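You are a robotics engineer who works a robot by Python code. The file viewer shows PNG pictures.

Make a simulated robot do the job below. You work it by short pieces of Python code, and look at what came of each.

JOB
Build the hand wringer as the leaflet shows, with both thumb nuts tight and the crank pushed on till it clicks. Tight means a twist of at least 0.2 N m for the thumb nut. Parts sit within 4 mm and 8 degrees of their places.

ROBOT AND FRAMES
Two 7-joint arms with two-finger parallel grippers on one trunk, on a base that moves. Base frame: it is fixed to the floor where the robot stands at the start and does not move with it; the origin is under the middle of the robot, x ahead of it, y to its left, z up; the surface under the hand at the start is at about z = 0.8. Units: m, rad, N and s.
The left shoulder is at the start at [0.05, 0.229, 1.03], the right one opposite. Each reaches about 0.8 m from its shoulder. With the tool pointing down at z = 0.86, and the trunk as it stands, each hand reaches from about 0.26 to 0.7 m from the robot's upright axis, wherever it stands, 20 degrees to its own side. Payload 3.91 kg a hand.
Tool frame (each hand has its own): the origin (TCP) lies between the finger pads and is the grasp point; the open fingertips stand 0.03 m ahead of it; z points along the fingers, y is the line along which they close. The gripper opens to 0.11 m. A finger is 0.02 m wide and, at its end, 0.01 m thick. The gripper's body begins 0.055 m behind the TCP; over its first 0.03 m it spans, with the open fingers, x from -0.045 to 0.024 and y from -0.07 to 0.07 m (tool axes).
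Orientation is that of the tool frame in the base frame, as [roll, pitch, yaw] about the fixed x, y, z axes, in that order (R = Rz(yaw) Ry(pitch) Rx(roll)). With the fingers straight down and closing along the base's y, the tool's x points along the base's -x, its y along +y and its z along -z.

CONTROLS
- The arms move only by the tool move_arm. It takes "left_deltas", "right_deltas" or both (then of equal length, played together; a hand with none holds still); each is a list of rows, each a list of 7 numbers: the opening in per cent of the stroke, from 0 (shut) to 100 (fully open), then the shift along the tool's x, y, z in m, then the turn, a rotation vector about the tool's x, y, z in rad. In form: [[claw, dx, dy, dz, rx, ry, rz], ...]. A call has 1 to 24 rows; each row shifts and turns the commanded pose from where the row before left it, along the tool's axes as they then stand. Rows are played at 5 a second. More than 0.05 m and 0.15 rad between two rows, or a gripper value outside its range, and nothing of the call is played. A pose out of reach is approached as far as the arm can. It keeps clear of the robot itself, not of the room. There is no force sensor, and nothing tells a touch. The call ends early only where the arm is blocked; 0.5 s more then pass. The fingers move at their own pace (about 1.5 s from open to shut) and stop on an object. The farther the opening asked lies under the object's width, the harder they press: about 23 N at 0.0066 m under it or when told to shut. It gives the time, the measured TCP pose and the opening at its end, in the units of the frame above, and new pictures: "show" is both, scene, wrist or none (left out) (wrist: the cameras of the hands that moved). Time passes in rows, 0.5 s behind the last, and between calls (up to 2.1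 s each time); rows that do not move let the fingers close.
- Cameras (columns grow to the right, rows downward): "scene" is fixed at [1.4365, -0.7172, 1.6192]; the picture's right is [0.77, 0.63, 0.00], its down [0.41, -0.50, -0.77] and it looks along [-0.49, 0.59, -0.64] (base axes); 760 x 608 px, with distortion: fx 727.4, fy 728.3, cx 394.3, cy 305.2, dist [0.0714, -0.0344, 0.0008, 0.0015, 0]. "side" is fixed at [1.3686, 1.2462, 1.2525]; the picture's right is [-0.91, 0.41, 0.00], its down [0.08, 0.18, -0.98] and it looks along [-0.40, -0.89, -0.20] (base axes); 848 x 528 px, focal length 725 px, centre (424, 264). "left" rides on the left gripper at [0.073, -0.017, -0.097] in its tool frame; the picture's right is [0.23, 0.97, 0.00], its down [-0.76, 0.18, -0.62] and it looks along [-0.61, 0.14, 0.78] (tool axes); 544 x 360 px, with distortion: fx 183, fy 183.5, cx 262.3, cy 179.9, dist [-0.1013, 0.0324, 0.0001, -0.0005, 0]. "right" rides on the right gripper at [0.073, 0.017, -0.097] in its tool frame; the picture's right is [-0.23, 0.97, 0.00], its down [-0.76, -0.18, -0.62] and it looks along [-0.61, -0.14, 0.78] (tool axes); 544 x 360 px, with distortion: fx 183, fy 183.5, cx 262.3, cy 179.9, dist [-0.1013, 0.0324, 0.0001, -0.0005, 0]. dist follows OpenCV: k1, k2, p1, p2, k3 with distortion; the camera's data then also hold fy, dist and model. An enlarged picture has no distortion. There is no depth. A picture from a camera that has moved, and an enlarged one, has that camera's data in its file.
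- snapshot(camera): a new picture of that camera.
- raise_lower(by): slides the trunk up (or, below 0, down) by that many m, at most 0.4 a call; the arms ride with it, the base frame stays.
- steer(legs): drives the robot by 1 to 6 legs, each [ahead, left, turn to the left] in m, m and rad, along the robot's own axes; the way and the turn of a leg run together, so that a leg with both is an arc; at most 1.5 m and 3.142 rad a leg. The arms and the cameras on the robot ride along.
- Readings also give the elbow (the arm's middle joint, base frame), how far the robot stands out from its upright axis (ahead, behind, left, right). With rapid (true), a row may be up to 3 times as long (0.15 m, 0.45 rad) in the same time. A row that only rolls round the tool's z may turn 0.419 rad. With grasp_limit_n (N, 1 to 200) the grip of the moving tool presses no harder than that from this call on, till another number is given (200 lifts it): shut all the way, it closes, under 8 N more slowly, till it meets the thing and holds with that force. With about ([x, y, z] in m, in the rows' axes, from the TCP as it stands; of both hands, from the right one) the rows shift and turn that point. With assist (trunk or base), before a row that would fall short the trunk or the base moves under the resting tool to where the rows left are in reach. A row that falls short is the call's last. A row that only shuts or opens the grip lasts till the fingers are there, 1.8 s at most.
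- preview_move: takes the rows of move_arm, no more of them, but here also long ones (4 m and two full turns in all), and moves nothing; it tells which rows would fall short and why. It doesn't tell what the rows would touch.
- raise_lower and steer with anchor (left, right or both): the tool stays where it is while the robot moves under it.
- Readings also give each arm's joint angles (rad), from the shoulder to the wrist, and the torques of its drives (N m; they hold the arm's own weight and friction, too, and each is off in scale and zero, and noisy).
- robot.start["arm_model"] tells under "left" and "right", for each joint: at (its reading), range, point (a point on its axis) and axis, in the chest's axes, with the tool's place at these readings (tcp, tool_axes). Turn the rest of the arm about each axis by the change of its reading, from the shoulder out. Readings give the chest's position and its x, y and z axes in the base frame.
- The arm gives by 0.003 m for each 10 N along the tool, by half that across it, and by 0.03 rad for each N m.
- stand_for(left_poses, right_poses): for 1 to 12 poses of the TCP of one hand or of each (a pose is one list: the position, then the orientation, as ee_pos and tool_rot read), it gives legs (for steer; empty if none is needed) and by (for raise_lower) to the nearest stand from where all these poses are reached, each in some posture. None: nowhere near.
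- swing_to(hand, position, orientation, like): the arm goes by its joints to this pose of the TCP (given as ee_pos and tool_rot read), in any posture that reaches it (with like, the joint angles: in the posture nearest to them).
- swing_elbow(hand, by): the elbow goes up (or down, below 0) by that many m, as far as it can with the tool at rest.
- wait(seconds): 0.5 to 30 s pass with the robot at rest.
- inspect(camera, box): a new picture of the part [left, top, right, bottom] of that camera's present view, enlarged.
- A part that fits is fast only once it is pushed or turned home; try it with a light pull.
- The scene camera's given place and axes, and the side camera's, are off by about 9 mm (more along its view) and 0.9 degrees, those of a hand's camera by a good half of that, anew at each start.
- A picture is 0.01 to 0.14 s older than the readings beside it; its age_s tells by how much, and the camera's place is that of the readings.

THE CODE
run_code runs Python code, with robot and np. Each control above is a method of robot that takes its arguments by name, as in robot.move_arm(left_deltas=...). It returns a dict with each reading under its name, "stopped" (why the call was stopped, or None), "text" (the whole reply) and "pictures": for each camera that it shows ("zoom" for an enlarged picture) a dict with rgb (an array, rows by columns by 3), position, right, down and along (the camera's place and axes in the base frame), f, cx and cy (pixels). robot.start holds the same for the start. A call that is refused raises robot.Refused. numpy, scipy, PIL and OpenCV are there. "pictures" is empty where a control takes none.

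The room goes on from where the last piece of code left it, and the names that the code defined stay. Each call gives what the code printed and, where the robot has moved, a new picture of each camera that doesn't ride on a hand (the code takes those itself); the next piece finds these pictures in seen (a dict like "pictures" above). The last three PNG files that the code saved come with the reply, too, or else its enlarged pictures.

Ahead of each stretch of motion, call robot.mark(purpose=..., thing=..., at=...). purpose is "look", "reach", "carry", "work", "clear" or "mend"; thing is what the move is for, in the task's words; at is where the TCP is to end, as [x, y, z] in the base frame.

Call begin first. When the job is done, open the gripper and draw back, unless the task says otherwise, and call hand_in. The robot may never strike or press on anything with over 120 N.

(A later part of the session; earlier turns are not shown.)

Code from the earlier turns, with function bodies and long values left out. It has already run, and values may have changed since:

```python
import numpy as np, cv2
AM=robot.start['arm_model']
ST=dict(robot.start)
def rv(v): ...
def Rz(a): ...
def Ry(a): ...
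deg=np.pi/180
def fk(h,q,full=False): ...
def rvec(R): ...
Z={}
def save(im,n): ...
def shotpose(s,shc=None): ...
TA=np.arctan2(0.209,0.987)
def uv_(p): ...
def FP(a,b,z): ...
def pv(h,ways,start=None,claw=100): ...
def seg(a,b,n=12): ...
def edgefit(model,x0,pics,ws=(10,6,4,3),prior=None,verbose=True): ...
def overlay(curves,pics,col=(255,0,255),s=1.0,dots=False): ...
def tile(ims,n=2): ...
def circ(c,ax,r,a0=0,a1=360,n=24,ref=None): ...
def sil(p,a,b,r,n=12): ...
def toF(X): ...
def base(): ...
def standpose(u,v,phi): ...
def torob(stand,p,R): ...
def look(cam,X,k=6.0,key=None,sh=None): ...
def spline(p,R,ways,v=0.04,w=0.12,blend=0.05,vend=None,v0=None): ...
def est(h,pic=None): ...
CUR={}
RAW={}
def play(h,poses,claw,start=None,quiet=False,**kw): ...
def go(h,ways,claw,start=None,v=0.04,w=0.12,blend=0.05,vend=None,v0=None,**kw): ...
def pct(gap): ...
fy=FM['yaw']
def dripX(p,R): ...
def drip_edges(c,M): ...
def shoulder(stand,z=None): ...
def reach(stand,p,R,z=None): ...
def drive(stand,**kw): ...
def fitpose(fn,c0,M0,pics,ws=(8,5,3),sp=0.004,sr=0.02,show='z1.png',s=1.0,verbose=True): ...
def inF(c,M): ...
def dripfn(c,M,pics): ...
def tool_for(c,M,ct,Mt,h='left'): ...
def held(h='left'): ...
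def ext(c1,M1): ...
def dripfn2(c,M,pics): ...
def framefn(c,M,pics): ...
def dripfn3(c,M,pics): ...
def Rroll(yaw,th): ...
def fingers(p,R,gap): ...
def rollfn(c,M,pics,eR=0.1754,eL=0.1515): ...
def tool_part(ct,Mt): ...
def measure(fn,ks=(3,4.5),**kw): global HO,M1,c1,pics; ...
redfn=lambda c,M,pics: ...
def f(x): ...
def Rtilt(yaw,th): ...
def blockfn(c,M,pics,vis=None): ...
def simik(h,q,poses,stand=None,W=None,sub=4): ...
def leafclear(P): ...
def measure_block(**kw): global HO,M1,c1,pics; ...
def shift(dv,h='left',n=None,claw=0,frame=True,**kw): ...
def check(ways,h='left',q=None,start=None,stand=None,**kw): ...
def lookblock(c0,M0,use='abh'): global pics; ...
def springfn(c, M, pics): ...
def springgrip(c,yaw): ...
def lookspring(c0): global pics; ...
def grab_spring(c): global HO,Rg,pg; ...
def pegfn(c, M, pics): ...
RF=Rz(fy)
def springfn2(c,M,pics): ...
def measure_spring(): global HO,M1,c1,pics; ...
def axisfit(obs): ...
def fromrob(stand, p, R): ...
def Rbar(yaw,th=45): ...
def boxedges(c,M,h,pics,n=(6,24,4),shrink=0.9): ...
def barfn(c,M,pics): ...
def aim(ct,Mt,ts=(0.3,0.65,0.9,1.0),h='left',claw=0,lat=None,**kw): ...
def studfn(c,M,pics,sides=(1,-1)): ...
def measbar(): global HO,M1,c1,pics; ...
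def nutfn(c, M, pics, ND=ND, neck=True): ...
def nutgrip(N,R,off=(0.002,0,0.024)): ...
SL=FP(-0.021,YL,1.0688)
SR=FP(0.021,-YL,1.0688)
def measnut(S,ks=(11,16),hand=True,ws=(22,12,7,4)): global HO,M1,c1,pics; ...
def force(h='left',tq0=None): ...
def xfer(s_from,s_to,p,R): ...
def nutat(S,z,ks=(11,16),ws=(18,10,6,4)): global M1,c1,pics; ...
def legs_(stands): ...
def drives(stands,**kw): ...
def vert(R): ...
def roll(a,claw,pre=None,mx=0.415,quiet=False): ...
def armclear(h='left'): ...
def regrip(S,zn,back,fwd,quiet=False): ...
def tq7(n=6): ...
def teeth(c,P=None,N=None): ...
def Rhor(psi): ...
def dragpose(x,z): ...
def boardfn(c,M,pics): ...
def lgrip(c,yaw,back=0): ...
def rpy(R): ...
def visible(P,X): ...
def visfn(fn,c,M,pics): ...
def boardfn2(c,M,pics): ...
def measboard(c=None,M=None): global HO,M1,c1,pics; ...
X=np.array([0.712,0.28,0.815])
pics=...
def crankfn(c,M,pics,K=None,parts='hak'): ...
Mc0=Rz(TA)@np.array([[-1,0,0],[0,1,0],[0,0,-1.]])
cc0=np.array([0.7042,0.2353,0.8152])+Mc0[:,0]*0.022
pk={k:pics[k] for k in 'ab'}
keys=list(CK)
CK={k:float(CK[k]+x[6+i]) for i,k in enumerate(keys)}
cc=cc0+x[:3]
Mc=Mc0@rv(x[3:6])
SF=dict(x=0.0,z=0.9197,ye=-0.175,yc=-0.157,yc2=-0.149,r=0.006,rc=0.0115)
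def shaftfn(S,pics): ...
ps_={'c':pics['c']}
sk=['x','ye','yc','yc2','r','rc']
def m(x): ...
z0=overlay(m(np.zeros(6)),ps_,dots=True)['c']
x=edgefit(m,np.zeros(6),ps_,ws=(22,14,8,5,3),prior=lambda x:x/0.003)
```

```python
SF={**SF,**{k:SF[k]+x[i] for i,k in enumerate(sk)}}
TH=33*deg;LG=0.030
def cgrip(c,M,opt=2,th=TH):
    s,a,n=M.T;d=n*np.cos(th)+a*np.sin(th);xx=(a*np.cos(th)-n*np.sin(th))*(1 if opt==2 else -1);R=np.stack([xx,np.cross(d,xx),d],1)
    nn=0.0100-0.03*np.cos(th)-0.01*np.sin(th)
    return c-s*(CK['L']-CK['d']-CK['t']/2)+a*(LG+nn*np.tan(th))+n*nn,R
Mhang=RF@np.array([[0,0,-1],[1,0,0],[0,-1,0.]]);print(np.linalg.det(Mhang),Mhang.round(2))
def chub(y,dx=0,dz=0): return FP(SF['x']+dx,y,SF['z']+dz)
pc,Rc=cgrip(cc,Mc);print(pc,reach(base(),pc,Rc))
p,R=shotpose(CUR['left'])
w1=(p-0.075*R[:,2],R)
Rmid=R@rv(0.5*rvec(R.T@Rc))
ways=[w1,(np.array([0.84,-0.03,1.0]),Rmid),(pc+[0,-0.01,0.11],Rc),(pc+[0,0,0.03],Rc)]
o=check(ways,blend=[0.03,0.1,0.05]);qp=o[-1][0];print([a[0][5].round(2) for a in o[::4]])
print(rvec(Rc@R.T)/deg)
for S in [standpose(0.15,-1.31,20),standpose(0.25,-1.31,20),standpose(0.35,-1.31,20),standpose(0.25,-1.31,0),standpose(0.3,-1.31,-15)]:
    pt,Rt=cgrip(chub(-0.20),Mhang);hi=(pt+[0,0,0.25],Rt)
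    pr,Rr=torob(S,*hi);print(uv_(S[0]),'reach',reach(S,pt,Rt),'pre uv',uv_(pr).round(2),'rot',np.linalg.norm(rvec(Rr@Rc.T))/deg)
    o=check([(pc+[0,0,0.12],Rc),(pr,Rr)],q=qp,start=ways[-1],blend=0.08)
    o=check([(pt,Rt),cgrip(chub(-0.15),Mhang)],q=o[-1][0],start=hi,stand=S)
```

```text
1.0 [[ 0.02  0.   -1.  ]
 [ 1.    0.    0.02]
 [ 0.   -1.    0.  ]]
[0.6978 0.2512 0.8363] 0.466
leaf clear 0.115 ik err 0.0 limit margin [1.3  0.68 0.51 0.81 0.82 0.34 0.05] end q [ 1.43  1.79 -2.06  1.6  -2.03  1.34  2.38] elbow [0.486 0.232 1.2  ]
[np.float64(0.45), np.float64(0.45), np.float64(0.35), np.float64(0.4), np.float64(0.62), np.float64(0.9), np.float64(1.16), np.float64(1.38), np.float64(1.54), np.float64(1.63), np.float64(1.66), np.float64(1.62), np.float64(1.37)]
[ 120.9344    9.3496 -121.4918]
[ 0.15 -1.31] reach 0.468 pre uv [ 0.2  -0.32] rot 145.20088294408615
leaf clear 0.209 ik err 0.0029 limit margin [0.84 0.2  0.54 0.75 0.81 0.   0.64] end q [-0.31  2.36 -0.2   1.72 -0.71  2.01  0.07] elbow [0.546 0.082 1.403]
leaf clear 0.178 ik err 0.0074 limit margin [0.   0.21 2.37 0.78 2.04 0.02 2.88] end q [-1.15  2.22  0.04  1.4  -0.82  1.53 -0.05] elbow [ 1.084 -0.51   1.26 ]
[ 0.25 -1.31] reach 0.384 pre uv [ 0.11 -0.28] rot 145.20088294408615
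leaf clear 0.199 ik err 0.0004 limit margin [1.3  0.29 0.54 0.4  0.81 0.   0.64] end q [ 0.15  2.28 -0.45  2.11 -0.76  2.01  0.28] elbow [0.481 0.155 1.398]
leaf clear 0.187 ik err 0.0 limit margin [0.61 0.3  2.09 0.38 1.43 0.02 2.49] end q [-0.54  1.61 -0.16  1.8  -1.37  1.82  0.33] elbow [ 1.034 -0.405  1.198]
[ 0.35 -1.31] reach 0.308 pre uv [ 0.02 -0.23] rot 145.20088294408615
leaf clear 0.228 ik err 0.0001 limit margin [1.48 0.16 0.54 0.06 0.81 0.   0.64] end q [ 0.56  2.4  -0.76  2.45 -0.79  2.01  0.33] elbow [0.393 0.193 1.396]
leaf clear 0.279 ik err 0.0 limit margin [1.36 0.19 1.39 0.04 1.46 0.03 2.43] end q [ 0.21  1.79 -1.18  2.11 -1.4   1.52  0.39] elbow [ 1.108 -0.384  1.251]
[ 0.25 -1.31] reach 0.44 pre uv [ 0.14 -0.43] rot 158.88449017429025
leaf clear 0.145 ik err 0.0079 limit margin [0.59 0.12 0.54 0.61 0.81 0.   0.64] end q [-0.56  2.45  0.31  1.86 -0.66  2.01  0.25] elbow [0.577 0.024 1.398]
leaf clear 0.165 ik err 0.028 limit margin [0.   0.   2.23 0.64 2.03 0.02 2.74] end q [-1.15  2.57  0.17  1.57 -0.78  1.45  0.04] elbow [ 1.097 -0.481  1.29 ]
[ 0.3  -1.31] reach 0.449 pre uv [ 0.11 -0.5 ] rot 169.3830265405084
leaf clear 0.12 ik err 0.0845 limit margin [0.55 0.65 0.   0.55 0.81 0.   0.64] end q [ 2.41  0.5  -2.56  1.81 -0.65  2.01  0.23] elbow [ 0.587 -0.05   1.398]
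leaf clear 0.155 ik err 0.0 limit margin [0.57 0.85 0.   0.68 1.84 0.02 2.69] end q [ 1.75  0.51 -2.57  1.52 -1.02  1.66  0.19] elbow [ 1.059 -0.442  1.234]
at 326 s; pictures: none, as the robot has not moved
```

```python
FRP=np.array([FP(a,b,z) for a in(-0.03,0,0.035) for b in np.linspace(-0.15,0.15,13) for z in(1.056,)]+[SR+[0.01,0,0.004],SR+[0,-0.012,0.004],SL+[0,0,0.004]])
def frameclear(P): return round(float(min(np.linalg.norm(seg(P[1],P[3],30)[:,None]-FRP,axis=2).min()-0.05,np.linalg.norm(seg(P[3],P[5],30)[:,None]-FRP,axis=2).min()-0.042,np.linalg.norm(P[3]-FRP,axis=1).min()-0.07)),3)
def Mcr(beta): return RF@Ry(-beta)@RF.T@Mhang   # beta>0: arm swung toward +x (rear)
print(Mcr(57*deg)[:,1].round(2),cgrip(chub(-0.2),Mcr(57*deg))[1][:,2].round(2))
lim=np.array(AM['left']['range'])
def sim(ways,q,start,stand,**kw):
    ps=spline(*start,ways,v=0.02,w=0.07,**kw);o=simik('left',q,ps,stand);Q=np.array([a[0] for a in o])
    return o,np.minimum(Q-lim[:,0],lim[:,1]-Q).min(0).round(2),max(a[2] for a in o)
for S in [standpose(0.2,-1.31,20),standpose(0.27,-1.31,20),standpose(0.27,-1.31,35),standpose(0.33,-1.31,35),standpose(0.2,-1.31,35),standpose(0.33,-1.31,50),standpose(0.3,-1.36,35)]:
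    pt,Rt=cgrip(chub(-0.20),Mhang);hi=cgrip(chub(-0.23,0.05,0.25),Mcr(57*deg))
    pr,Rr=torob(S,*hi)
    o,m1,e1=sim([(pc+[0,0,0.12],Rc),(pr,Rr)],qp,(pc,Rc),None,blend=0.08)
    o2,m2,e2=sim([cgrip(chub(-0.215,0.02,0.1),Mcr(25*deg)),(pt,Rt),cgrip(chub(-0.15),Mhang)],o[-1][0],hi,S,blend=[0.06,0.005])
    P=o2[-1][1];print(uv_(S[0]).round(2),round((TA-S[1])/deg),'pre',uv_(pr).round(2),m1,round(e1,4),'|',m2,round(e2,4),'\n   q',o2[-1][0].round(2),'elb',P[3].round(3),'frame',min(frameclear(a[1]) for a in o2),'leaf',min(leafclear(a[1]) for a in o+o2))
```

```text
[ 0.84 -0.02 -0.54] [-0.  0. -1.]
[ 0.2  -1.31] 20 pre [ 0.18 -0.36] [1.31 0.49 0.45 0.26 0.8  0.   0.58] 0.003 | [1.72 0.77 1.26 0.33 1.44 0.   2.36] 0.0001 
   q [ 0.74  1.46 -1.3   1.62 -1.42  1.98  0.28] elb [ 1.003 -0.422  1.165] frame -0.018 leaf 0.154
[ 0.27 -1.31] 20 pre [ 0.11 -0.32] [1.33 0.38 0.45 0.12 0.8  0.   0.58] 0.0002 | [1.54 0.57 0.99 0.1  1.46 0.01 2.33] 0.0001 
   q [ 0.86  1.62 -1.57  1.87 -1.4   1.82  0.35] elb [ 1.036 -0.398  1.198] frame 0.007 leaf 0.181
[ 0.27 -1.31] 35 pre [ 0.07 -0.22] [1.37 0.05 0.45 0.1  0.8  0.   0.58] 0.0001 | [1.45 0.04 0.44 0.04 1.39 0.   2.56] 0.0001 
   q [ 1.27  2.   -2.11  1.94 -1.47  1.72  0.26] elb [ 1.054 -0.424  1.226] frame 0.024 leaf 0.146
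[ 0.33 -1.31] 35 pre [ 0.01 -0.21] [1.22 0.   0.45 0.   0.8  0.   0.59] 0.0395 | [1.33 0.   0.24 0.   1.21 0.   2.53] 0.0511 
   q [ 1.44  2.22 -2.27  2.09 -1.65  1.79  0.29] elb [ 1.042 -0.416  1.211] frame 0.014 leaf 0.157
[ 0.2  -1.31] 35 pre [ 0.14 -0.24] [1.37 0.26 0.45 0.24 0.8  0.   0.58] 0.0 | [1.5  0.28 0.66 0.24 1.52 0.01 2.53] 0.0 
   q [ 1.1   1.82 -1.91  1.72 -1.35  1.75  0.18] elb [ 1.045 -0.446  1.222] frame 0.022 leaf 0.155
[ 0.33 -1.31] 50 pre [-0.06 -0.14] [1.1  0.   0.45 0.   0.8  0.   0.58] 0.1412 | [1.03 0.   0.2  0.   1.22 0.   2.49] 0.189 
   q [ 1.01  2.29 -2.37  2.03 -1.49  1.3   0.13] elb [ 1.161 -0.466  1.293] frame -0.009 leaf 0.233
[ 0.3  -1.36] 35 pre [ 0.05 -0.17] [1.23 0.   0.45 0.15 0.8  0.   0.58] 0.0441 | [1.37 0.   0.31 0.08 1.19 0.   2.73] 0.047 
   q [ 1.47  2.2  -2.23  1.89 -1.67  1.84  0.1 ] elb [ 1.027 -0.471  1.207] frame 0.016 leaf 0.137
at 326 s; pictures: none, as the robot has not moved
```

```python
def ikz(h,q,p,R,c,th,Wt=None,it=60):
    Rb=Rz(th);q=np.array(q,float);lim=np.array(AM[h]['range']);pt=Rb.T@(p-c);Rt=Rb.T@R
    for i in range(it):
        x,X,P,Ax=fk(h,q,True);e=np.r_[pt-x,rvec(Rt@X.T)]
        if np.linalg.norm(e)<2e-4: break
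        J=np.r_[np.cross(Ax,x-P).T,Ax.T];d=J.T@np.linalg.solve(J@J.T+1e-5*np.eye(6),e);d*=min(1,0.15/np.abs(d).max());q=q+d
    return q,P@Rb.T+c,np.linalg.norm(e),np.r_[np.cross(Ax,x-P).T,Ax.T]
def family(h,q,p,R,c,th,n=14,step=0.16):
    q,P,e,J=ikz(h,q,p,R,c,th);out=[]
    if e>1e-3: return out
    for sg in(1,-1):
        qq=q.copy();JJ=J;prev=None
        for i in range(n):
            v=np.linalg.svd(JJ)[2][-1]
            v=v*(sg*np.sign(v[0]+1e-9) if prev is None else np.sign(v@prev));prev=v
            qq,PP,e,JJ=ikz(h,qq+step*v,p,R,c,th);out.append((qq.copy(),PP))
    return out+[(q,P)]
pt,Rt=cgrip(chub(-0.17),Mhang)
res=[]
for u0 in(0.15,0.22,0.3,0.38):
  for phi in(-20,0,15,30,45):
    for zt in(1.2,1.275):
        c,th=standpose(u0,-1.31,phi);c[2]=zt
        best=None
        for q,P in family('left',[1.1,1.82,-1.91,1.72,-1.35,1.75,0.18],pt,Rt,c,th):
            mg=np.minimum(q-lim[:,0],lim[:,1]-q).min();fc=frameclear(P);sc=min(mg/0.3,fc/0.06)
            if best is None or sc>best[0]: best=(round(sc,2),u0,phi,zt,round(mg,2),fc,q.round(2),P[3].round(2))
        if best: res.append(best)
res.sort(key=lambda a:-a[0])
for a in res[:14]: print(a)
print([a for a in res if a[3]==1.2][:4])
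```

```text
(1.9, 0.3, 45, 1.275, np.float64(0.6), 0.114, array([-0.55,  1.76, -1.14,  1.87, -0.98,  0.81,  0.05]), array([ 1.29, -0.51,  1.3 ]))
(1.78, 0.22, 45, 1.2, np.float64(0.56), 0.107, array([-0.42,  2.01, -1.18,  1.85, -0.77,  1.03, -0.15]), array([ 1.23, -0.56,  1.3 ]))
(1.73, 0.22, 45, 1.275, np.float64(0.6), 0.104, array([-0.55,  1.76, -0.98,  1.67, -0.9 ,  1.06, -0.04]), array([ 1.22, -0.53,  1.3 ]))
(np.float64(1.69), 0.38, 45, 1.275, np.float64(0.51), 0.116, array([ 0.19,  1.69, -1.98,  2.01, -1.29,  0.68,  0.29]), array([ 1.34, -0.47,  1.29]))
(np.float64(1.68), 0.15, 45, 1.2, np.float64(0.5), 0.101, array([-0.65,  2.01, -0.93,  1.62, -0.63,  1.19, -0.26]), array([ 1.18, -0.59,  1.29]))
(np.float64(1.55), 0.38, 30, 1.275, np.float64(0.47), 0.105, array([-0.57,  1.72, -0.88,  2.05, -1.41,  1.01,  0.44]), array([ 1.25, -0.41,  1.29]))
(np.float64(1.5), 0.3, 45, 1.2, np.float64(0.45), 0.116, array([-0.65,  2.03, -1.2 ,  2.06, -0.74,  0.7 , -0.19]), array([ 1.33, -0.56,  1.29]))
(np.float64(1.49), 0.3, 30, 1.2, np.float64(0.45), 0.094, array([-0.39,  1.99, -0.89,  2.07, -1.11,  1.15,  0.23]), array([ 1.2 , -0.46,  1.3 ]))
(1.47, 0.15, 45, 1.275, np.float64(0.52), 0.088, array([-0.63,  1.7 , -0.73,  1.43, -0.91,  1.3 , -0.08]), array([ 1.15, -0.54,  1.29]))
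(1.45, 0.3, 30, 1.275, np.float64(0.53), 0.087, array([-0.62,  1.7 , -0.62,  1.87, -1.28,  1.23,  0.32]), array([ 1.18, -0.43,  1.29]))
(1.27, 0.22, 30, 1.2, np.float64(0.6), 0.076, array([-0.55,  1.96, -0.59,  1.82, -1.01,  1.36,  0.14]), array([ 1.13, -0.48,  1.28]))
(np.float64(1.03), 0.38, 15, 1.2, np.float64(0.31), 0.064, array([-0.45,  1.83, -0.56,  2.21, -1.37,  1.43,  0.5 ]), array([ 1.14, -0.38,  1.25]))
(np.float64(1.01), 0.38, 45, 1.2, np.float64(0.3), 0.116, array([-0.65,  1.93, -1.34,  2.21, -1.02,  0.46,  0.03]), array([ 1.39, -0.52,  1.27]))
(0.98, 0.38, 15, 1.275, np.float64(0.39), 0.059, array([ 1.12,  1.48, -2.18,  2.  , -1.53,  1.49,  0.52]), array([ 1.13, -0.37,  1.25]))
[(1.78, 0.22, 45, 1.2, np.float64(0.56), 0.107, array([-0.42,  2.01, -1.18,  1.85, -0.77,  1.03, -0.15]), array([ 1.23, -0.56,  1.3 ])), (np.float64(1.68), 0.15, 45, 1.2, np.float64(0.5), 0.101, array([-0.65,  2.01, -0.93,  1.62, -0.63,  1.19, -0.26]), array([ 1.18, -0.59,  1.29])), (np.float64(1.5), 0.3, 45, 1.2, np.float64(0.45), 0.116, array([-0.65,  2.03, -1.2 ,  2.06, -0.74,  0.7 , -0.19]), array([ 1.33, -0.56,  1.29])), (np.float64(1.49), 0.3, 30, 1.2, np.float64(0.45), 0.094, array([-0.39,  1.99, -0.89,  2.07, -1.11,  1.15,  0.23]), array([ 1.2 , -0.46,  1.3 ]))]
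at 326 s; pictures: none, as the robot has not moved
```

```python
S_K=standpose(0.21,-1.31,32)
c,th=S_K[0].copy(),S_K[1];c[2]=1.2
pt,Rt=cgrip(chub(-0.17),Mhang)
fam=family('left',[-0.55,1.96,-0.59,1.82,-1.01,1.36,0.14],pt,Rt,c,th,n=6)
for q,P in sorted(fam,key=lambda a:a[0][0]): print(q.round(2),P[3].round(2),frameclear(P))
qK=fam[-1][0]
for dx,beta in((0.03,20),(0.08,20),(0.08,35),(0.12,45),(0.15,57)):
    hi=cgrip(chub(-0.22,dx,0.27),Mcr(beta*deg))
    o,m,e=sim([cgrip(chub(-0.205),Mhang),hi],qK,(pt,Rt),S_K,blend=0.01)
    pr,Rr=torob(S_K,*hi)
    o2,m2,e2=sim([(pc+[0,0,0.12],Rc),(pc,Rc)],o[-1][0],(pr,Rr),None,blend=0.08)
    print(dx,beta,'pre',uv_(pr).round(2),pr[2].round(2),m,round(e,4),'qhi',o[-1][0].round(2),min(frameclear(a[1]) for a in o),'\n    ',m2,round(e2,4),'qpick',o2[-1][0].round(2),'elb',o2[-1][1][3].round(2),'leaf',min(leafclear(a[1]) for a in o+o2))
```

```text
[-1.02  2.34 -0.61  1.8  -0.47  1.03 -0.28] [ 1.23 -0.59  1.3 ] 0.109
[-0.95  2.28 -0.6   1.8  -0.57  1.07 -0.2 ] [ 1.21 -0.57  1.3 ] 0.106
[-0.88  2.21 -0.59  1.8  -0.66  1.11 -0.12] [ 1.2  -0.55  1.3 ] 0.102
[-0.81  2.15 -0.59  1.8  -0.75  1.17 -0.06] [ 1.18 -0.53  1.3 ] 0.097
[-0.72  2.08 -0.59  1.8  -0.83  1.22  0.  ] [ 1.17 -0.52  1.3 ] 0.091
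[-0.63  2.02 -0.62  1.8  -0.91  1.28  0.06] [ 1.15 -0.5   1.29] 0.085
[-0.53  1.96 -0.65  1.8  -0.98  1.34  0.1 ] [ 1.14 -0.49  1.28] 0.079
[-0.42  1.91 -0.7   1.8  -1.04  1.4   0.14] [ 1.12 -0.48  1.28] 0.072
[-0.3   1.87 -0.77  1.8  -1.08  1.45  0.16] [ 1.11 -0.47  1.27] 0.066
[-0.18  1.84 -0.84  1.8  -1.12  1.49  0.19] [ 1.1  -0.46  1.26] 0.061
[-0.06  1.81 -0.93  1.8  -1.15  1.53  0.2 ] [ 1.09 -0.46  1.26] 0.055
[ 0.07  1.8  -1.02  1.8  -1.18  1.56  0.22] [ 1.09 -0.45  1.25] 0.05
[ 0.19  1.78 -1.11  1.8  -1.21  1.59  0.23] [ 1.08 -0.45  1.25] 0.046
0.03 20 pre [ 0.12 -0.24] 1.18 [0.61 0.   1.72 0.38 1.87 0.21 2.8 ] 0.0001 qhi [ 0.39  2.57 -0.72  2.06 -0.72  1.8   0.07] 0.081 
     [0.09 0.   1.54 0.46 1.68 0.23 0.54] 0.0 qpick [-1.06  2.19 -0.57  1.54 -1.19  0.46  2.46] elb [0.63 0.07 1.27] leaf 0.24
0.08 20 pre [ 0.17 -0.26] 1.18 [0.6  0.   1.81 0.48 1.87 0.26 2.8 ] 0.0 qhi [ 0.15  2.57 -0.63  1.9  -0.63  1.74 -0.01] 0.081 
     [0.   0.   1.57 0.61 1.97 0.28 0.71] 0.0086 qpick [-1.15  2.3  -0.61  1.54 -0.9   0.35  2.29] elb [0.64 0.04 1.27] leaf 0.222
0.08 35 pre [ 0.17 -0.26] 1.19 [0.61 0.   1.74 0.41 1.87 0.36 2.8 ] 0.0001 qhi [ 0.4   2.57 -0.65  1.99 -0.71  1.64  0.06] 0.081 
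     [0.1  0.   1.56 0.49 1.66 0.38 0.53] 0.0 qpick [-1.05  2.18 -0.56  1.54 -1.21  0.47  2.47] elb [0.63 0.07 1.27] leaf 0.24
0.12 45 pre [ 0.2  -0.28] 1.19 [0.61 0.   1.76 0.44 1.87 0.5  2.8 ] 0.0 qhi [ 0.38  2.57 -0.61  1.93 -0.7   1.51  0.05] 0.081 
     [0.1  0.   1.58 0.48 1.66 0.52 0.54] 0.0 qpick [-1.05  2.19 -0.56  1.54 -1.2   0.47  2.47] elb [0.63 0.07 1.27] leaf 0.24
0.15 57 pre [ 0.23 -0.3 ] 1.2 [0.61 0.   1.76 0.43 1.87 0.66 2.8 ] 0.0001 qhi [ 0.44  2.57 -0.61  1.95 -0.72  1.35  0.07] 0.081 
     [0.28 0.   1.6  0.43 1.41 0.67 0.45] 0.0 qpick [-0.88  2.04 -0.53  1.54 -1.45  0.64  2.55] elb [0.6  0.12 1.27] leaf 0.239
at 326 s; pictures: none, as the robot has not moved
```

```python
HOc=(Rc.T@(cc-pc),Rc.T@Mc)
CP=np.array([[s_,a_,n_] for s_ in(0,-0.025) for a_ in(-0.012,0.012) for n_ in(-0.012,0.012)]+[[s_,a_,n_] for s_ in(-0.018,-0.06,-0.093) for a_ in(0.073,0.097) for n_ in(-0.012,0.012)])@HOc[1].T+HOc[0]
HP2=np.array([[sx,sy,sz] for sx in(-0.01,0.01) for sy in(-0.02,0.02) for sz in(0.03,-0.02)]+[[sx,sy,sz] for sx in(-0.024,0.024) for sy in(-0.06,0,0.06) for sz in(-0.055,-0.11)]+[[-0.045,sy,sz] for sy in(-0.02,0.02) for sz in(-0.055,-0.09)]+[[sx,sy,sz] for sx in(0.065,0.103) for sy in(-0.04,0.003) for sz in(-0.09,-0.13)])
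FB=[(np.array([-0.035,-0.15,0.8]),np.array([0.035,0.15,1.073])),(np.array([-0.065,-0.158,0.8]),np.array([0.065,0.158,0.86])),(np.array([-0.083,-0.15,0.89]),np.array([-0.03,0.15,0.944])),(np.array([-0.01,-0.176,0.91]),np.array([0.01,-0.14,0.976]))]
def envd(W):
    Y=np.array([toF(w) for w in W]);df=min(np.linalg.norm(np.maximum(np.maximum(lo-Y,Y-hi),0),axis=1).min() for lo,hi in FB)
    U=np.array([np.r_[uv_(w),w[2]] for w in W]);bd=lambda lo,hi:np.linalg.norm(np.maximum(np.maximum(np.array(lo)-U,U-np.array(hi)),0),axis=1).min()
    return np.array([df,bd([0,-1.009,0],[0.7,0,0.802]),bd([0.7,-1.3,0],[1.5,0,0.86]),bd([0.03,-0.95,0.8],[0.2,-0.52,1.07])]).round(3)
def sweep(qa,qb,stand,pts,n=15):
    c,th=stand[0].copy(),stand[1];c[2]=base()[0][2];out=[];ps=[]
    for t in np.linspace(0,1,n):
        x,X,P,Ax=fk('left',qa+(qb-qa)*t,True);W=(pts@X.T+x)@Rz(th).T+c;out.append(np.r_[envd(W),frameclear(P@Rz(th).T+c),leafclear(P@Rz(th).T+c)]);ps.append((Rz(th)@x+c,Rz(th)@X))
    return np.array(out),ps
ALLP=np.r_[HP2,CP]
print('final pose clearances',envd(HP2@Rt.T+cgrip(chub(-0.152),Mhang)[0]),envd(CP[8:]@Rt.T+cgrip(chub(-0.152),Mhang)[0]))
# way to the grasp
p,R=shotpose(CUR['left']);w1=(p-0.085*R[:,2]+[0,0,0.0],R)
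o=simik('left',ST['left_joint angles'],spline(p,R,[w1],v=0.02));q1=o[-1][0]
pg_=(pc+[0,0,0.07],Rc)
for q0 in ([1.43,1.79,-2.06,1.6,-2.03,1.34,2.38],[0.3,1.7,-1.2,1.6,-1.9,1.1,2.5]):
    qg=simik('left',q0,[pg_]*4)[-1][0];out,ps=sweep(q1,qg,base(),HP2);print('qg',qg.round(2),out.min(0),'zmin',min((HP2@b.T+a)[:,2].min() for a,b in ps).round(3))
    o=simik('left',qg,spline(*pg_,[(pc,Rc)],v=0.02));qp=o[-1][0]
    for dx,beta,dy in((0.12,45,-0.25),(0.15,57,-0.25),(0.1,57,-0.28)):
        hi=cgrip(chub(dy,dx,0.27),Mcr(beta*deg));pr,Rr=torob(S_K,*hi)
        o,m,e=sim([(pc+[0,0,0.12],Rc),(pr,Rr)],qp,(pc,Rc),None,blend=0.08);qh=o[-1][0]
        pre=cgrip(chub(-0.225,0.0,0.03),Mhang);qe=simik('left',qK,[pre]*4,S_K)[-1][0]
        out,ps2=sweep(qh,qe,S_K,ALLP);print('  ',dx,beta,m,round(e,4),'qh',qh.round(2),'qe',qe.round(2),'\n     min',out.min(0),'end',out[-1])
```

```text
final pose clearances [0.003 0.064 0.022 0.307] [0.012 0.021 0.166 0.295]
qg [ 1.46  1.87 -1.94  1.67 -2.05  1.47  2.32] [0.034 0.047 0.233 0.047 0.253 0.137] zmin 0.849
   0.12 45 [1.38 0.51 0.44 0.43 0.81 0.   0.59] 0.0003 qh [ 0.84  1.98 -0.45  1.99 -1.01  2.01  0.59] qe [-0.48  2.05 -0.59  1.98 -0.93  1.33  0.24] 
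     min [0.04  0.051 0.052 0.292 0.109 0.22 ] end [0.04  0.051 0.052 0.292 0.109 0.24 ]
   0.15 57 [1.33 0.51 0.44 0.39 0.8  0.   0.59] 0.0007 qh [ 1.08  1.86 -0.54  2.   -1.18  2.01  0.63] qe [-0.48  2.05 -0.59  1.98 -0.93  1.33  0.24] 
     min [0.04  0.051 0.052 0.292 0.109 0.215] end [0.04  0.051 0.052 0.292 0.109 0.24 ]
   0.1 57 [1.33 0.45 0.44 0.25 0.8  0.   0.59] 0.0002 qh [ 1.21  1.93 -0.57  2.2  -1.04  2.01  0.78] qe [-0.48  2.05 -0.59  1.98 -0.93  1.33  0.24] 
     min [0.04  0.051 0.052 0.292 0.109 0.207] end [0.04  0.051 0.052 0.292 0.109 0.24 ]
qg [ 0.34  1.88 -1.17  1.67 -1.79  1.16  2.43] [0.034 0.011 0.233 0.047 0.269 0.137] zmin 0.813
   0.12 45 [1.46 0.26 1.36 0.43 1.   0.18 0.51] 0.0 qh [ 0.65  2.17 -0.43  1.99 -0.92  1.83  0.46] qe [-0.48  2.05 -0.59  1.98 -0.93  1.33  0.24] 
     min [0.04  0.051 0.052 0.292 0.109 0.228] end [0.04  0.051 0.052 0.292 0.109 0.24 ]
   0.15 57 [1.46 0.23 1.36 0.39 1.   0.34 0.51] 0.0 qh [ 0.69  2.2  -0.43  2.01 -0.99  1.67  0.44] qe [-0.48  2.05 -0.59  1.98 -0.93  1.33  0.24] 
     min [0.04  0.051 0.052 0.292 0.109 0.226] end [0.04  0.051 0.052 0.292 0.109 0.24 ]
   0.1 57 [1.46 0.13 1.36 0.25 1.   0.38 0.51] 0.0 qh [ 0.8   2.32 -0.46  2.2  -0.89  1.63  0.51] qe [-0.48  2.05 -0.59  1.98 -0.93  1.33  0.24] 
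     min [0.04  0.051 0.052 0.292 0.109 0.221] end [0.04  0.051 0.052 0.292 0.109 0.24 ]
at 326 s; pictures: none, as the robot has not moved
```

```python
p,R=shotpose(CUR['left'])
wa=(p-0.065*R[:,2],R);wb=(p-0.115*R[:,2]+[0,0.02,0.06],R)
robot.mark(purpose='clear',thing='green board',at=list(map(float,wb[0].round(3))))
o=check([wa,wb],blend=0.015)
ps=[(p+[0,0,-0.0007],R)]*2+spline(p+[0,0,-0.0007],R,[wa,wb],v=0.03,blend=0.015)
r=play('left',ps,pct(0.028))
measboard(FP(-0.0603,0,0.9313),Rz(fy))
q1=np.array(ST['left_joint angles']);pg_=(pc+[0,0,0.11],Rc)
for q0 in ([0.7,1.9,-1.4,1.7,-1.85,1.3,2.4],[0.34,1.88,-1.17,1.67,-1.79,1.16,2.43]):
    qg=simik('left',q0,[pg_]*4)[-1][0];out,ps=sweep(q1,qg,base(),HP2);print('qg',qg.round(2),out.min(0),'zmin',min((HP2@b.T+a)[:,2].min() for a,b in ps).round(3),'tcp zmin',min(a[2] for a,b in ps).round(3))
```

```text
leaf clear 0.115 ik err 0.0 limit margin [1.79 1.25 1.32 0.88 0.89 1.45 1.59] end q [ 0.64  1.32 -1.14  1.6   1.97  0.55  1.01] elbow [0.573 0.155 1.131]
Traceback (most recent call last):
  File "code170", line 6, in <module>
    r=play('left',ps,pct(0.028))
  File "code38", line 47, in play
    p,R=est(h);CMD[h]=poses[-1]
        ~~~^^^
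  File "code38", line 35, in est
    NS[0]+=1;nm=f'{h[0]}_{NS[0]}';a,b,c=pose(h),campose_tool(h,pic),fkw(h)
                                                ~~~~~~~~~~~~^^^^^^^
  File "code38", line 7, in campose_tool
    Rt=Rc(pic).T@NOM[h][1];return np.array(pic['position'])-Rt@NOM[h][0],Rt
       ~~^^^^^
TypeError: 'numpy.ndarray' object is not callable
at 329 s; pictures: scene, side
```

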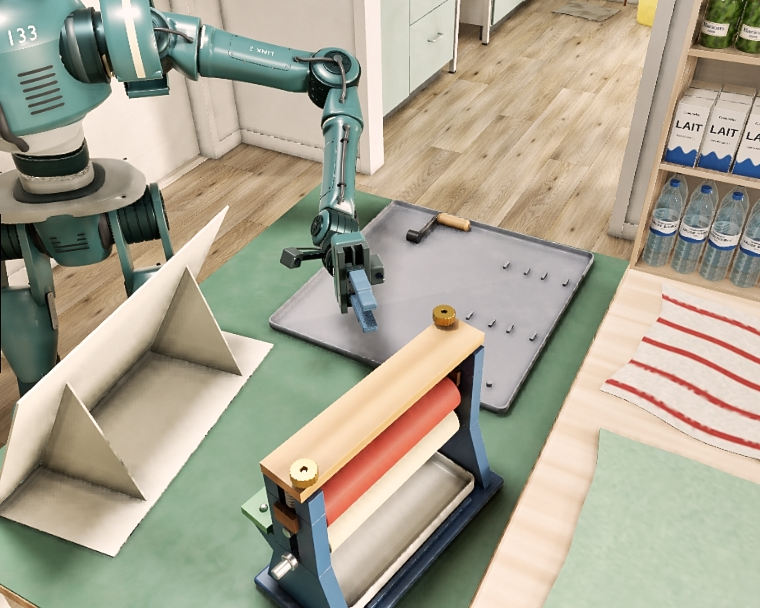

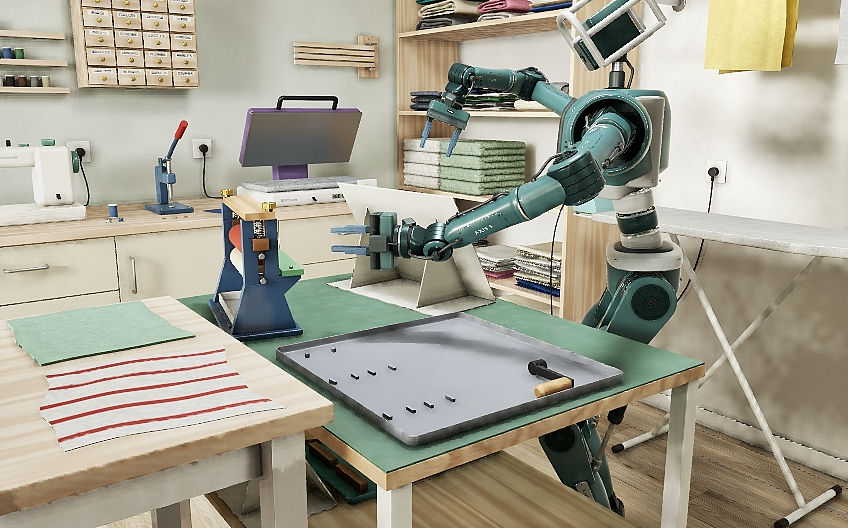

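```python
RcG=Rc.copy()
def Rc(pic): return np.array([pic['right'],pic['down'],pic['along']])
p,R=est('left');a,b,c_=RAW[CUR['left']][:3];print(p,(a[0]-b[0])*1e3,(a[0]-c_[0])*1e3,rvec(a[1].T@b[1])/deg,(p-wb[0])*1e3)
import types,dis
def gl(f):
    s=set()
    def walk(co):
        for i in dis.get_instructions(co):
            if i.opname=='LOAD_GLOBAL': s.add(i.argval)
        for k in co.co_consts:
            if isinstance(k,types.CodeType): walk(k)
    walk(f.__code__);return s
seen_=set();todo=['est','play','go','look','check','drive','measure','fitpose','overlay','tile','save','shift','pv','reach','onz','tri','aim','force','armclear'];non={}
while todo:
    n=todo.pop()
    if n in seen_ or n not in globals(): continue
    seen_.add(n);g=globals()[n]
    if isinstance(g,types.FunctionType) and g.__globals__ is globals(): todo+=list(gl(g))
    elif not isinstance(g,(types.ModuleType,types.FunctionType)): non[n]=(type(g).__name__,getattr(g,'shape',''))
print(non)
measboard(FP(-0.0603,0,0.9313),Rz(fy))
q1=np.array(ST['left_joint angles']);pg_=(pc+[0,0,0.11],RcG)
for q0 in ([0.7,1.9,-1.4,1.7,-1.85,1.3,2.4],[0.34,1.88,-1.17,1.67,-1.79,1.16,2.43]):
    qg=simik('left',q0,[pg_]*4)[-1][0];out,ps=sweep(q1,qg,base(),HP2);print('qg',qg.round(2),out.min(0),'zmin',min((HP2@b.T+a)[:,2].min() for a,b in ps).round(3),'tcp zmin',min(a[2] for a,b in ps).round(3))
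```

```text
[ 0.9087 -0.1512  0.992 ] [-1.2418 -0.8233  1.7791] [-2.7061  0.0126  0.8742] [-0.1176  0.0573 -0.007 ] [2.4877 1.1589 0.1317]
{'ST': ('dict', ''), 'Rot': ('type', ''), 'AM': ('dict', ''), 'LE': ('ndarray', (90, 3)), 'CUR': ('dict', ''), 'deg': ('float', ''), 'SHC': ('dict', ''), 'SH': ('dict', ''), 'robot': ('Robot', <function Robot.__getattr__.<locals>.call at 0x7f9fad7f0360>), 'CMD': ('dict', ''), 'NS': ('list', ''), 'RAW': ('dict', ''), 'Z': ('dict', ''), 'PC': ('dict', ''), 'NOM': ('dict', ''), 'HO': ('tuple', ''), 'FM': ('dict', ''), 'COR': ('dict', ''), 'M1': ('ndarray', (3, 3)), 'c1': ('ndarray', (3,)), 'pics': ('dict', ''), 'TN': ('ndarray', (2,)), 'TV': ('ndarray', (2,)), 'TU': ('ndarray', (2,)), 'TA': ('float64', ())}
fit [-0.0002 -0.0002  0.0005 -0.0012 -0.0056  0.    ] 
 mad 0.25 n 174 sd [0.1262 0.1375 0.1541 1.2875 3.2005 0.9702]
in frame mm [-60.5  -0.2 931.8] rot deg [-0.07 -0.32  0.  ]
hole 1 [ -0.15  -0.26 -18.12]
hole -1 [ -0.14  -0.1  -17.81]
qg [ 0.72  1.93 -1.34  1.73 -1.84  1.34  2.35] [0.062 0.067 0.264 0.034 0.282 0.134] zmin 0.869 tcp zmin 0.905
qg [ 0.37  1.98 -1.14  1.73 -1.73  1.2   2.38] [0.062 0.058 0.264 0.048 0.282 0.134] zmin 0.86 tcp zmin 0.896
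at 329 s; pictures: z1.png
```

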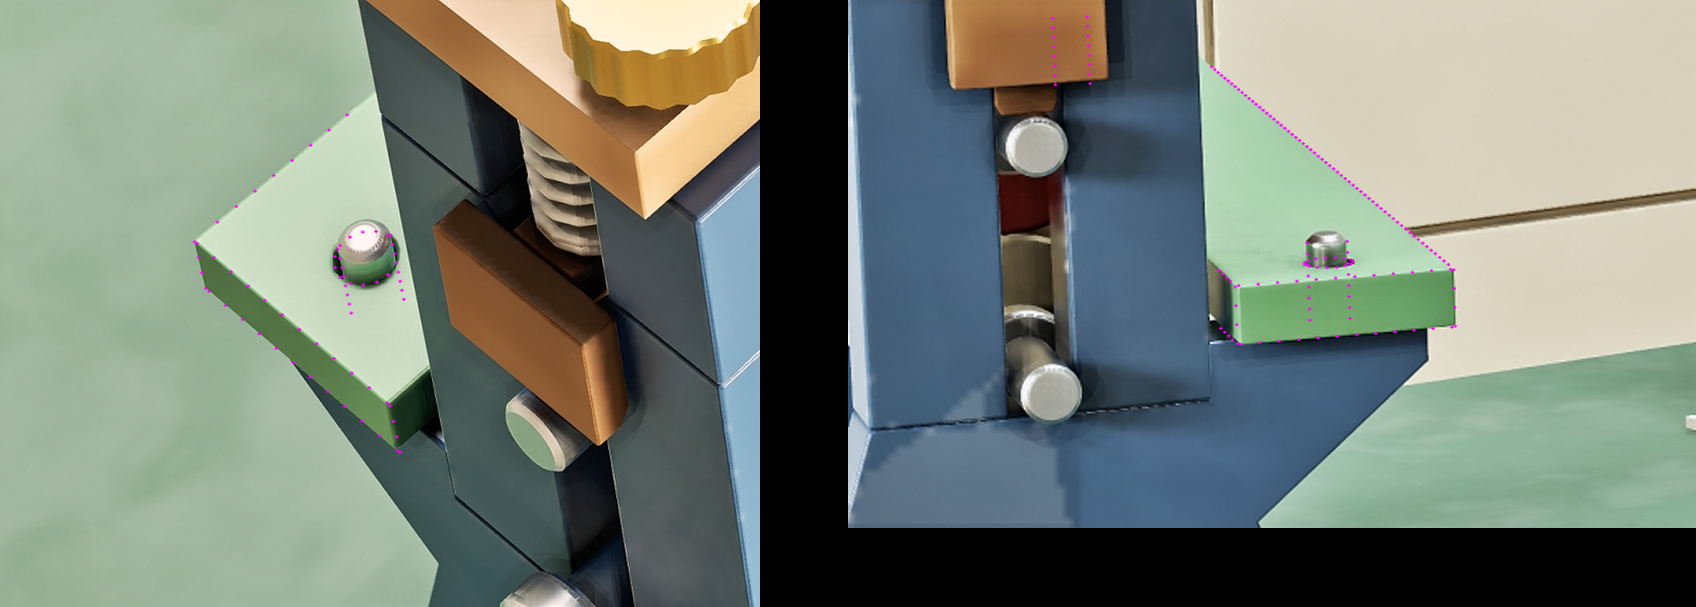

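```python
for a,b in ps[::2]: print(uv_(a).round(3),a[2].round(3),(Rz(-TA)@b[:,2]).round(2))
p,R=shotpose(CUR['left'])
# straight path: pitch down first (keeps the wrist bend away from zero by passing it on the left)
best=[]
for name,mids in {'direct':[],'yawleft':[(0.35,Rz(55*deg)@R@Rz(0.5)),(0.7,Rz(-25*deg)@RcG@Ry(-0.3))],'yawleft2':[(0.3,Rz(60*deg)@R@Rz(0.9))]}.items():
    ways=[(p+(pg_[0]-p)*t+[0,0,0.02],Rm) for t,Rm in mids]+[pg_,(pc+[0,0,0.03],RcG)]
    o,m_,e=sim(ways,q1,(p,R),None,blend=0.08);Q=np.array([a[0] for a in o]);sp=spline(p,R,ways,v=0.02,w=0.07,blend=0.08)
    print(name,len(sp),m_,round(e,4),'end',Q[-1].round(2),'min|q6|',np.abs(Q[:,5]).min().round(2),'maxstep',np.abs(np.diff(Q,axis=0)).max().round(2),np.array([envd(HP2@b.T+a) for a,b in sp[:-4]]).min(0))
```

```text
[ 0.433 -0.554] 0.992 [ 0.69 -0.72 -0.  ]
[ 0.404 -0.543] 1.025 [ 0.51 -0.85  0.13]
[ 0.353 -0.533] 1.028 [ 0.22 -0.97  0.08]
[ 0.296 -0.504] 0.997 [-0.08 -0.99 -0.15]
[ 0.254 -0.442] 0.947 [-0.31 -0.81 -0.5 ]
[ 0.24  -0.344] 0.905 [-0.37 -0.43 -0.82]
[ 0.261 -0.226] 0.899 [-0.25  0.07 -0.96]
[ 0.308 -0.116] 0.946 [ 0.01  0.54 -0.84]
direct 47 [1.25 0.59 1.34 0.83 0.94 0.71 0.34] 0.0 end [ 0.1   1.81 -1.04  1.61 -1.79  1.05  2.49] min|q6| 0.38 maxstep 0.21 [0.066 0.098 0.267 0.066]
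yawleft 63 [1.28 0.67 1.33 0.56 0.   0.   2.07] 0.0049 end [0.36 0.27 1.23 1.61 2.37 1.64 0.93] min|q6| 0.58 maxstep 0.14 [0.066 0.101 0.266 0.052]
yawleft2 63 [0.15 0.19 1.23 0.35 0.   0.58 2.05] 0.0346 end [-1.    2.3  -0.7   1.61  2.15 -0.4  -0.83] min|q6| 0.01 maxstep 0.25 [0.065 0.095 0.266 0.055]
at 329 s; pictures: none, as the robot has not moved
```

```python
ways=[(pg_[0]+[0,-0.01,0],RcG),(pc+[0,0,0.03],RcG)]
print(pv('left',ways,claw=pct(0.028)))
robot.mark(purpose='reach',thing='crank',at=list(map(float,pc.round(3))))
r=go('left',ways,pct(0.028),v=0.04,w=0.125,blend=0.06,vend=[0.7,0.4])
p,R=shotpose(CUR['left'])
pics={'a':look('scene',cc+[0.02,0.03,0.02],8),'b':look('side',cc+[0.02,0.03,0.02],8)}
save(tile(overlay(fingers(p,R,ST['left_finger_gap'])+crankfn(cc,Mc,pics),pics).values()),'z1.png')
```

```text
every row is in reach
t 335.1 rows 27 p [0.6951 0.2527 0.8649] err mm [-2.6991  1.5467 -1.3482] rot err deg [-0.1875 -0.0949 -0.1509] gap 0.0278 
 q [0.211, 1.806, -1.129, 1.614, -1.813, 1.07, 2.482] elb [0.5256, 0.2026, 1.2547] tq [3.16, 13.7, 2.79, -1.55, -0.23, 0.31, 0.13]
at 335 s; pictures: scene, side, z1.png
```

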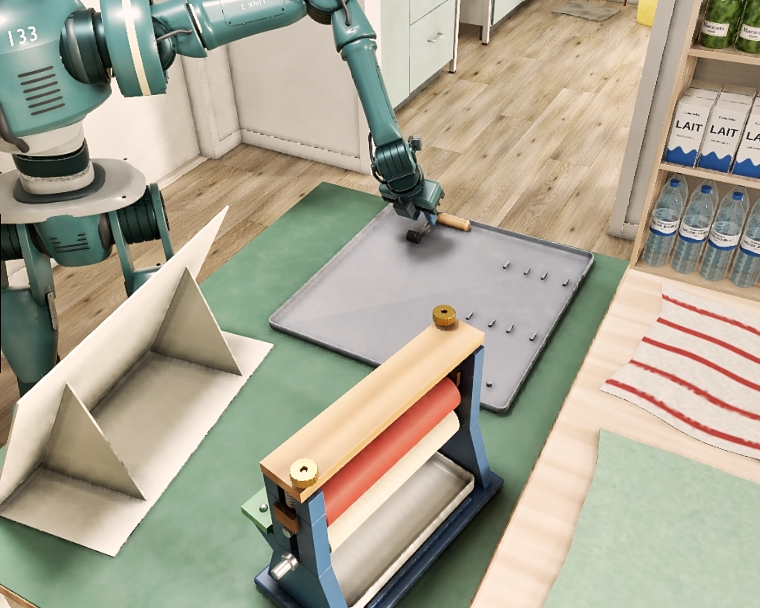

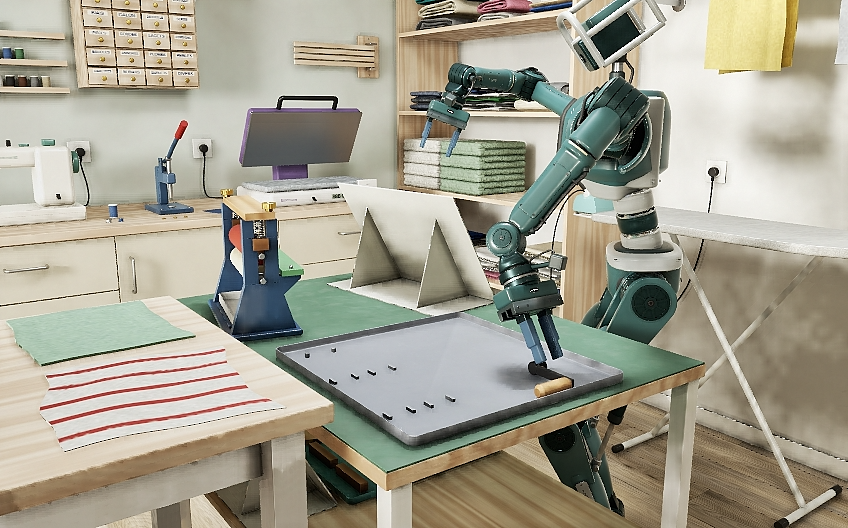

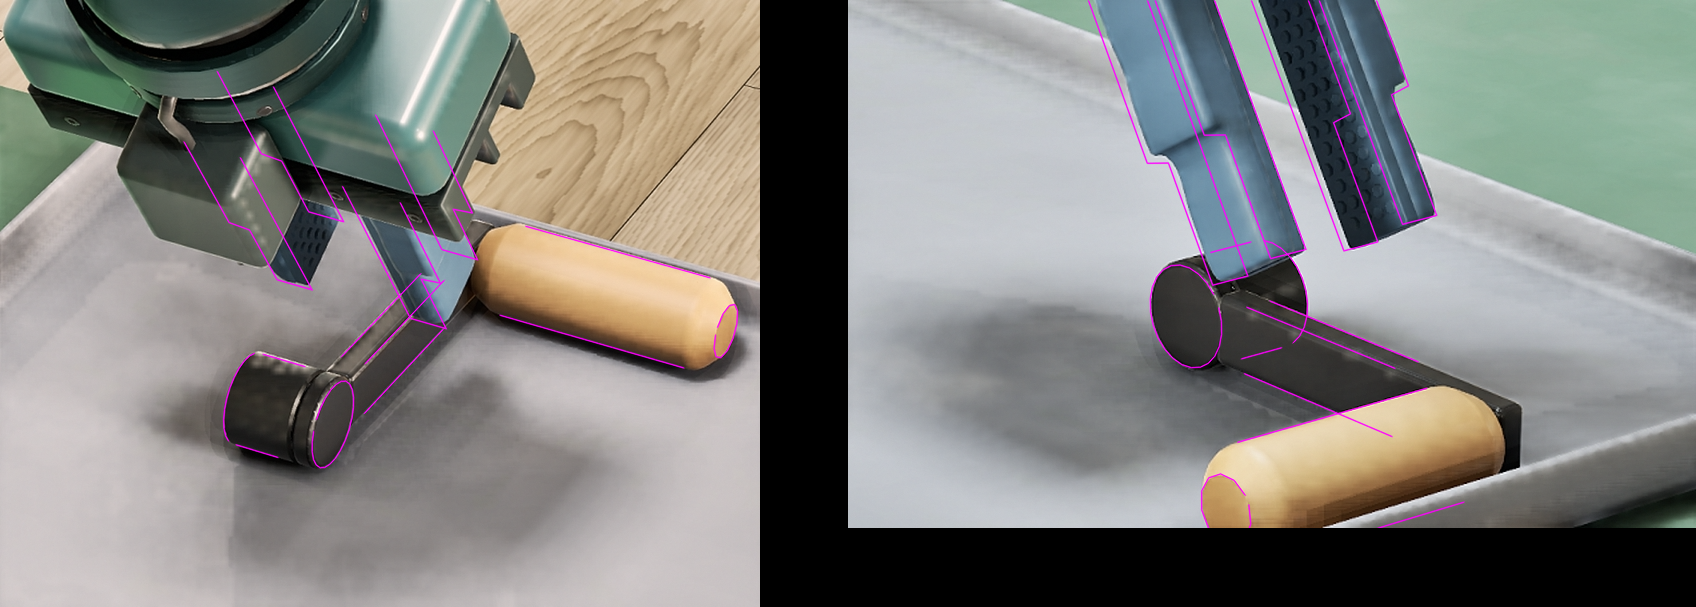

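```python
p,R=shotpose(CUR['left']);d=pc+[0,0,0.0004]-p;d[:2]*=0.75
r=play('left',[(p+d*np.array([l,l,t]),RcG) for t,l in ((0.35,0.6),(0.7,1),(0.9,1),(1.0,1))],[pct(g) for g in(0.026,0.023,0.02,0.018)])
p,R=shotpose(CUR['left']);print('off in crank axes',(Mc.T@(p-pc))*1e3)
pics={'a':look('scene',cc+[0.02,0.025,0.005],12),'b':look('side',cc+[0.02,0.025,0.008],12)}
save(tile(overlay(fingers(p,R,ST['left_finger_gap'])+crankfn(cc,Mc,pics),pics).values()),'z1.png')
```

```text
t 336.5 rows 4 p [0.6976 0.2493 0.837 ] err mm [ 0.5203 -2.2853  0.3244] rot err deg [ 0.1782  0.2198 -0.1201] gap 0.0181 
 q [0.197, 1.716, -1.117, 1.55, -1.861, 1.08, 2.501] elb [0.534, 0.2052, 1.2277] tq [3.2, 13.15, 3.22, -1.61, -0.3, 0.42, 0.09]
off in crank axes [ 0.4946 -1.8398 -0.7239]
at 337 s; pictures: scene, side, z1.png
```

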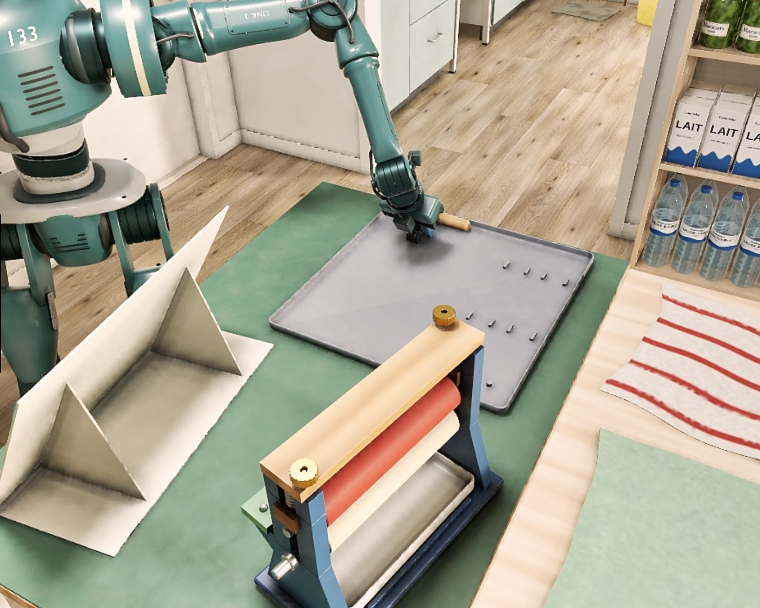

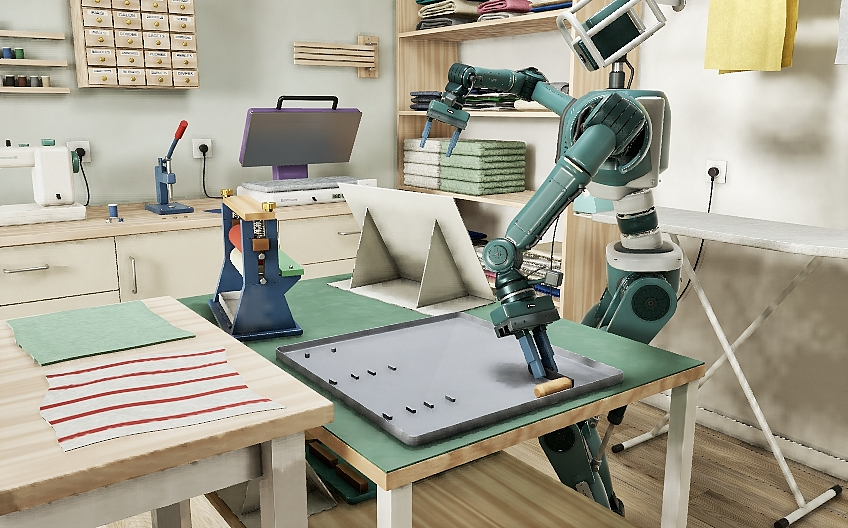

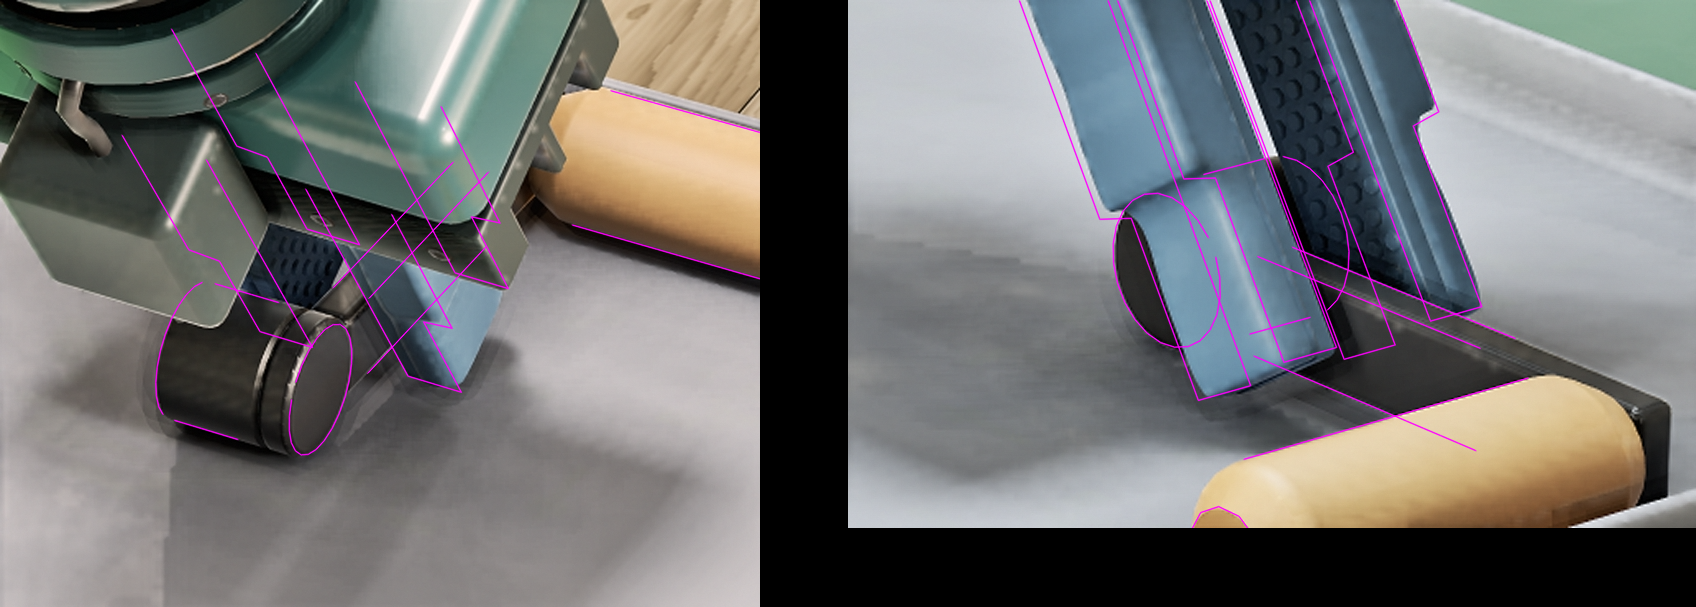

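```python
p,R=shotpose(CUR['left'])
r=play('left',[(p+[0,0,-0.0005],R)],0)
p,R=shotpose(CUR['left']);HO=(R.T@(cc-p),R.T@Mc);print(HO[0],HOc[0])
hi=tool_part(chub(-0.25,0.15,0.27),Mcr(57*deg));pr,Rr=torob(S_K,*hi)
ways=[(p+[0,-0.003,0.10],R),(pr,Rr)]
o=check(ways,blend=0.07);print(pv('left',ways,claw=0))
if 0.004<r['left_finger_gap']<0.009:
    robot.mark(purpose='carry',thing='crank',at=list(map(float,tool_part(chub(-0.18),Mhang)[0].round(3))))
    r=go('left',ways,0,v=0.035,w=0.12,blend=0.07,v0=[0.25,0.5,0.75],vend=[0.7,0.4])
    c,M=held();X=c+M@[-0.04,0.04,0];pics={'a':look('scene',X,6),'b':look('side',X,7)}
    save(tile(overlay(crankfn(c,M,pics),pics,dots=True).values()),'z1.png')
    save(cv2.resize(Z[CUR['left']+'_full']['rgb'],None,fx=2,fy=2),'z2.png')
```

```text
t 337.1 rows 1 p [0.6976 0.249  0.837 ] err mm [-0.0639 -0.3224  0.5223] rot err deg [-0.016  -0.0234  0.0044] gap 0.0075 
 q [0.197, 1.716, -1.117, 1.552, -1.861, 1.08, 2.503] elb [0.534, 0.2052, 1.2277] tq [3.01, 13.73, 2.94, -1.23, -0.25, 0.37, 0.07]
[-0.0239 -0.0201  0.01  ] [-0.0252 -0.0208  0.0082]
leaf clear 0.256 ik err 0.0 limit margin [1.35 0.19 1.45 0.38 1.01 0.38 0.5 ] end q [ 0.65  2.26 -0.43  2.   -0.95  1.62  0.4 ] elbow [0.412 0.212 1.361]
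every row is in reach
t 342.2 rows 23 p [0.6487 0.0288 1.2001] err mm [0.0317 0.726  0.4087] rot err deg [-0.0611 -0.1458  0.3667] gap 0.0075 
 q [0.658, 2.253, -0.44, 2.004, -0.96, 1.62, 0.412] elb [0.4117, 0.2127, 1.3645] tq [1.67, 7.29, 4.8, -3.64, -0.04, -0.11, 0.02]
at 342 s; pictures: scene, side, z1.png, z2.png
```

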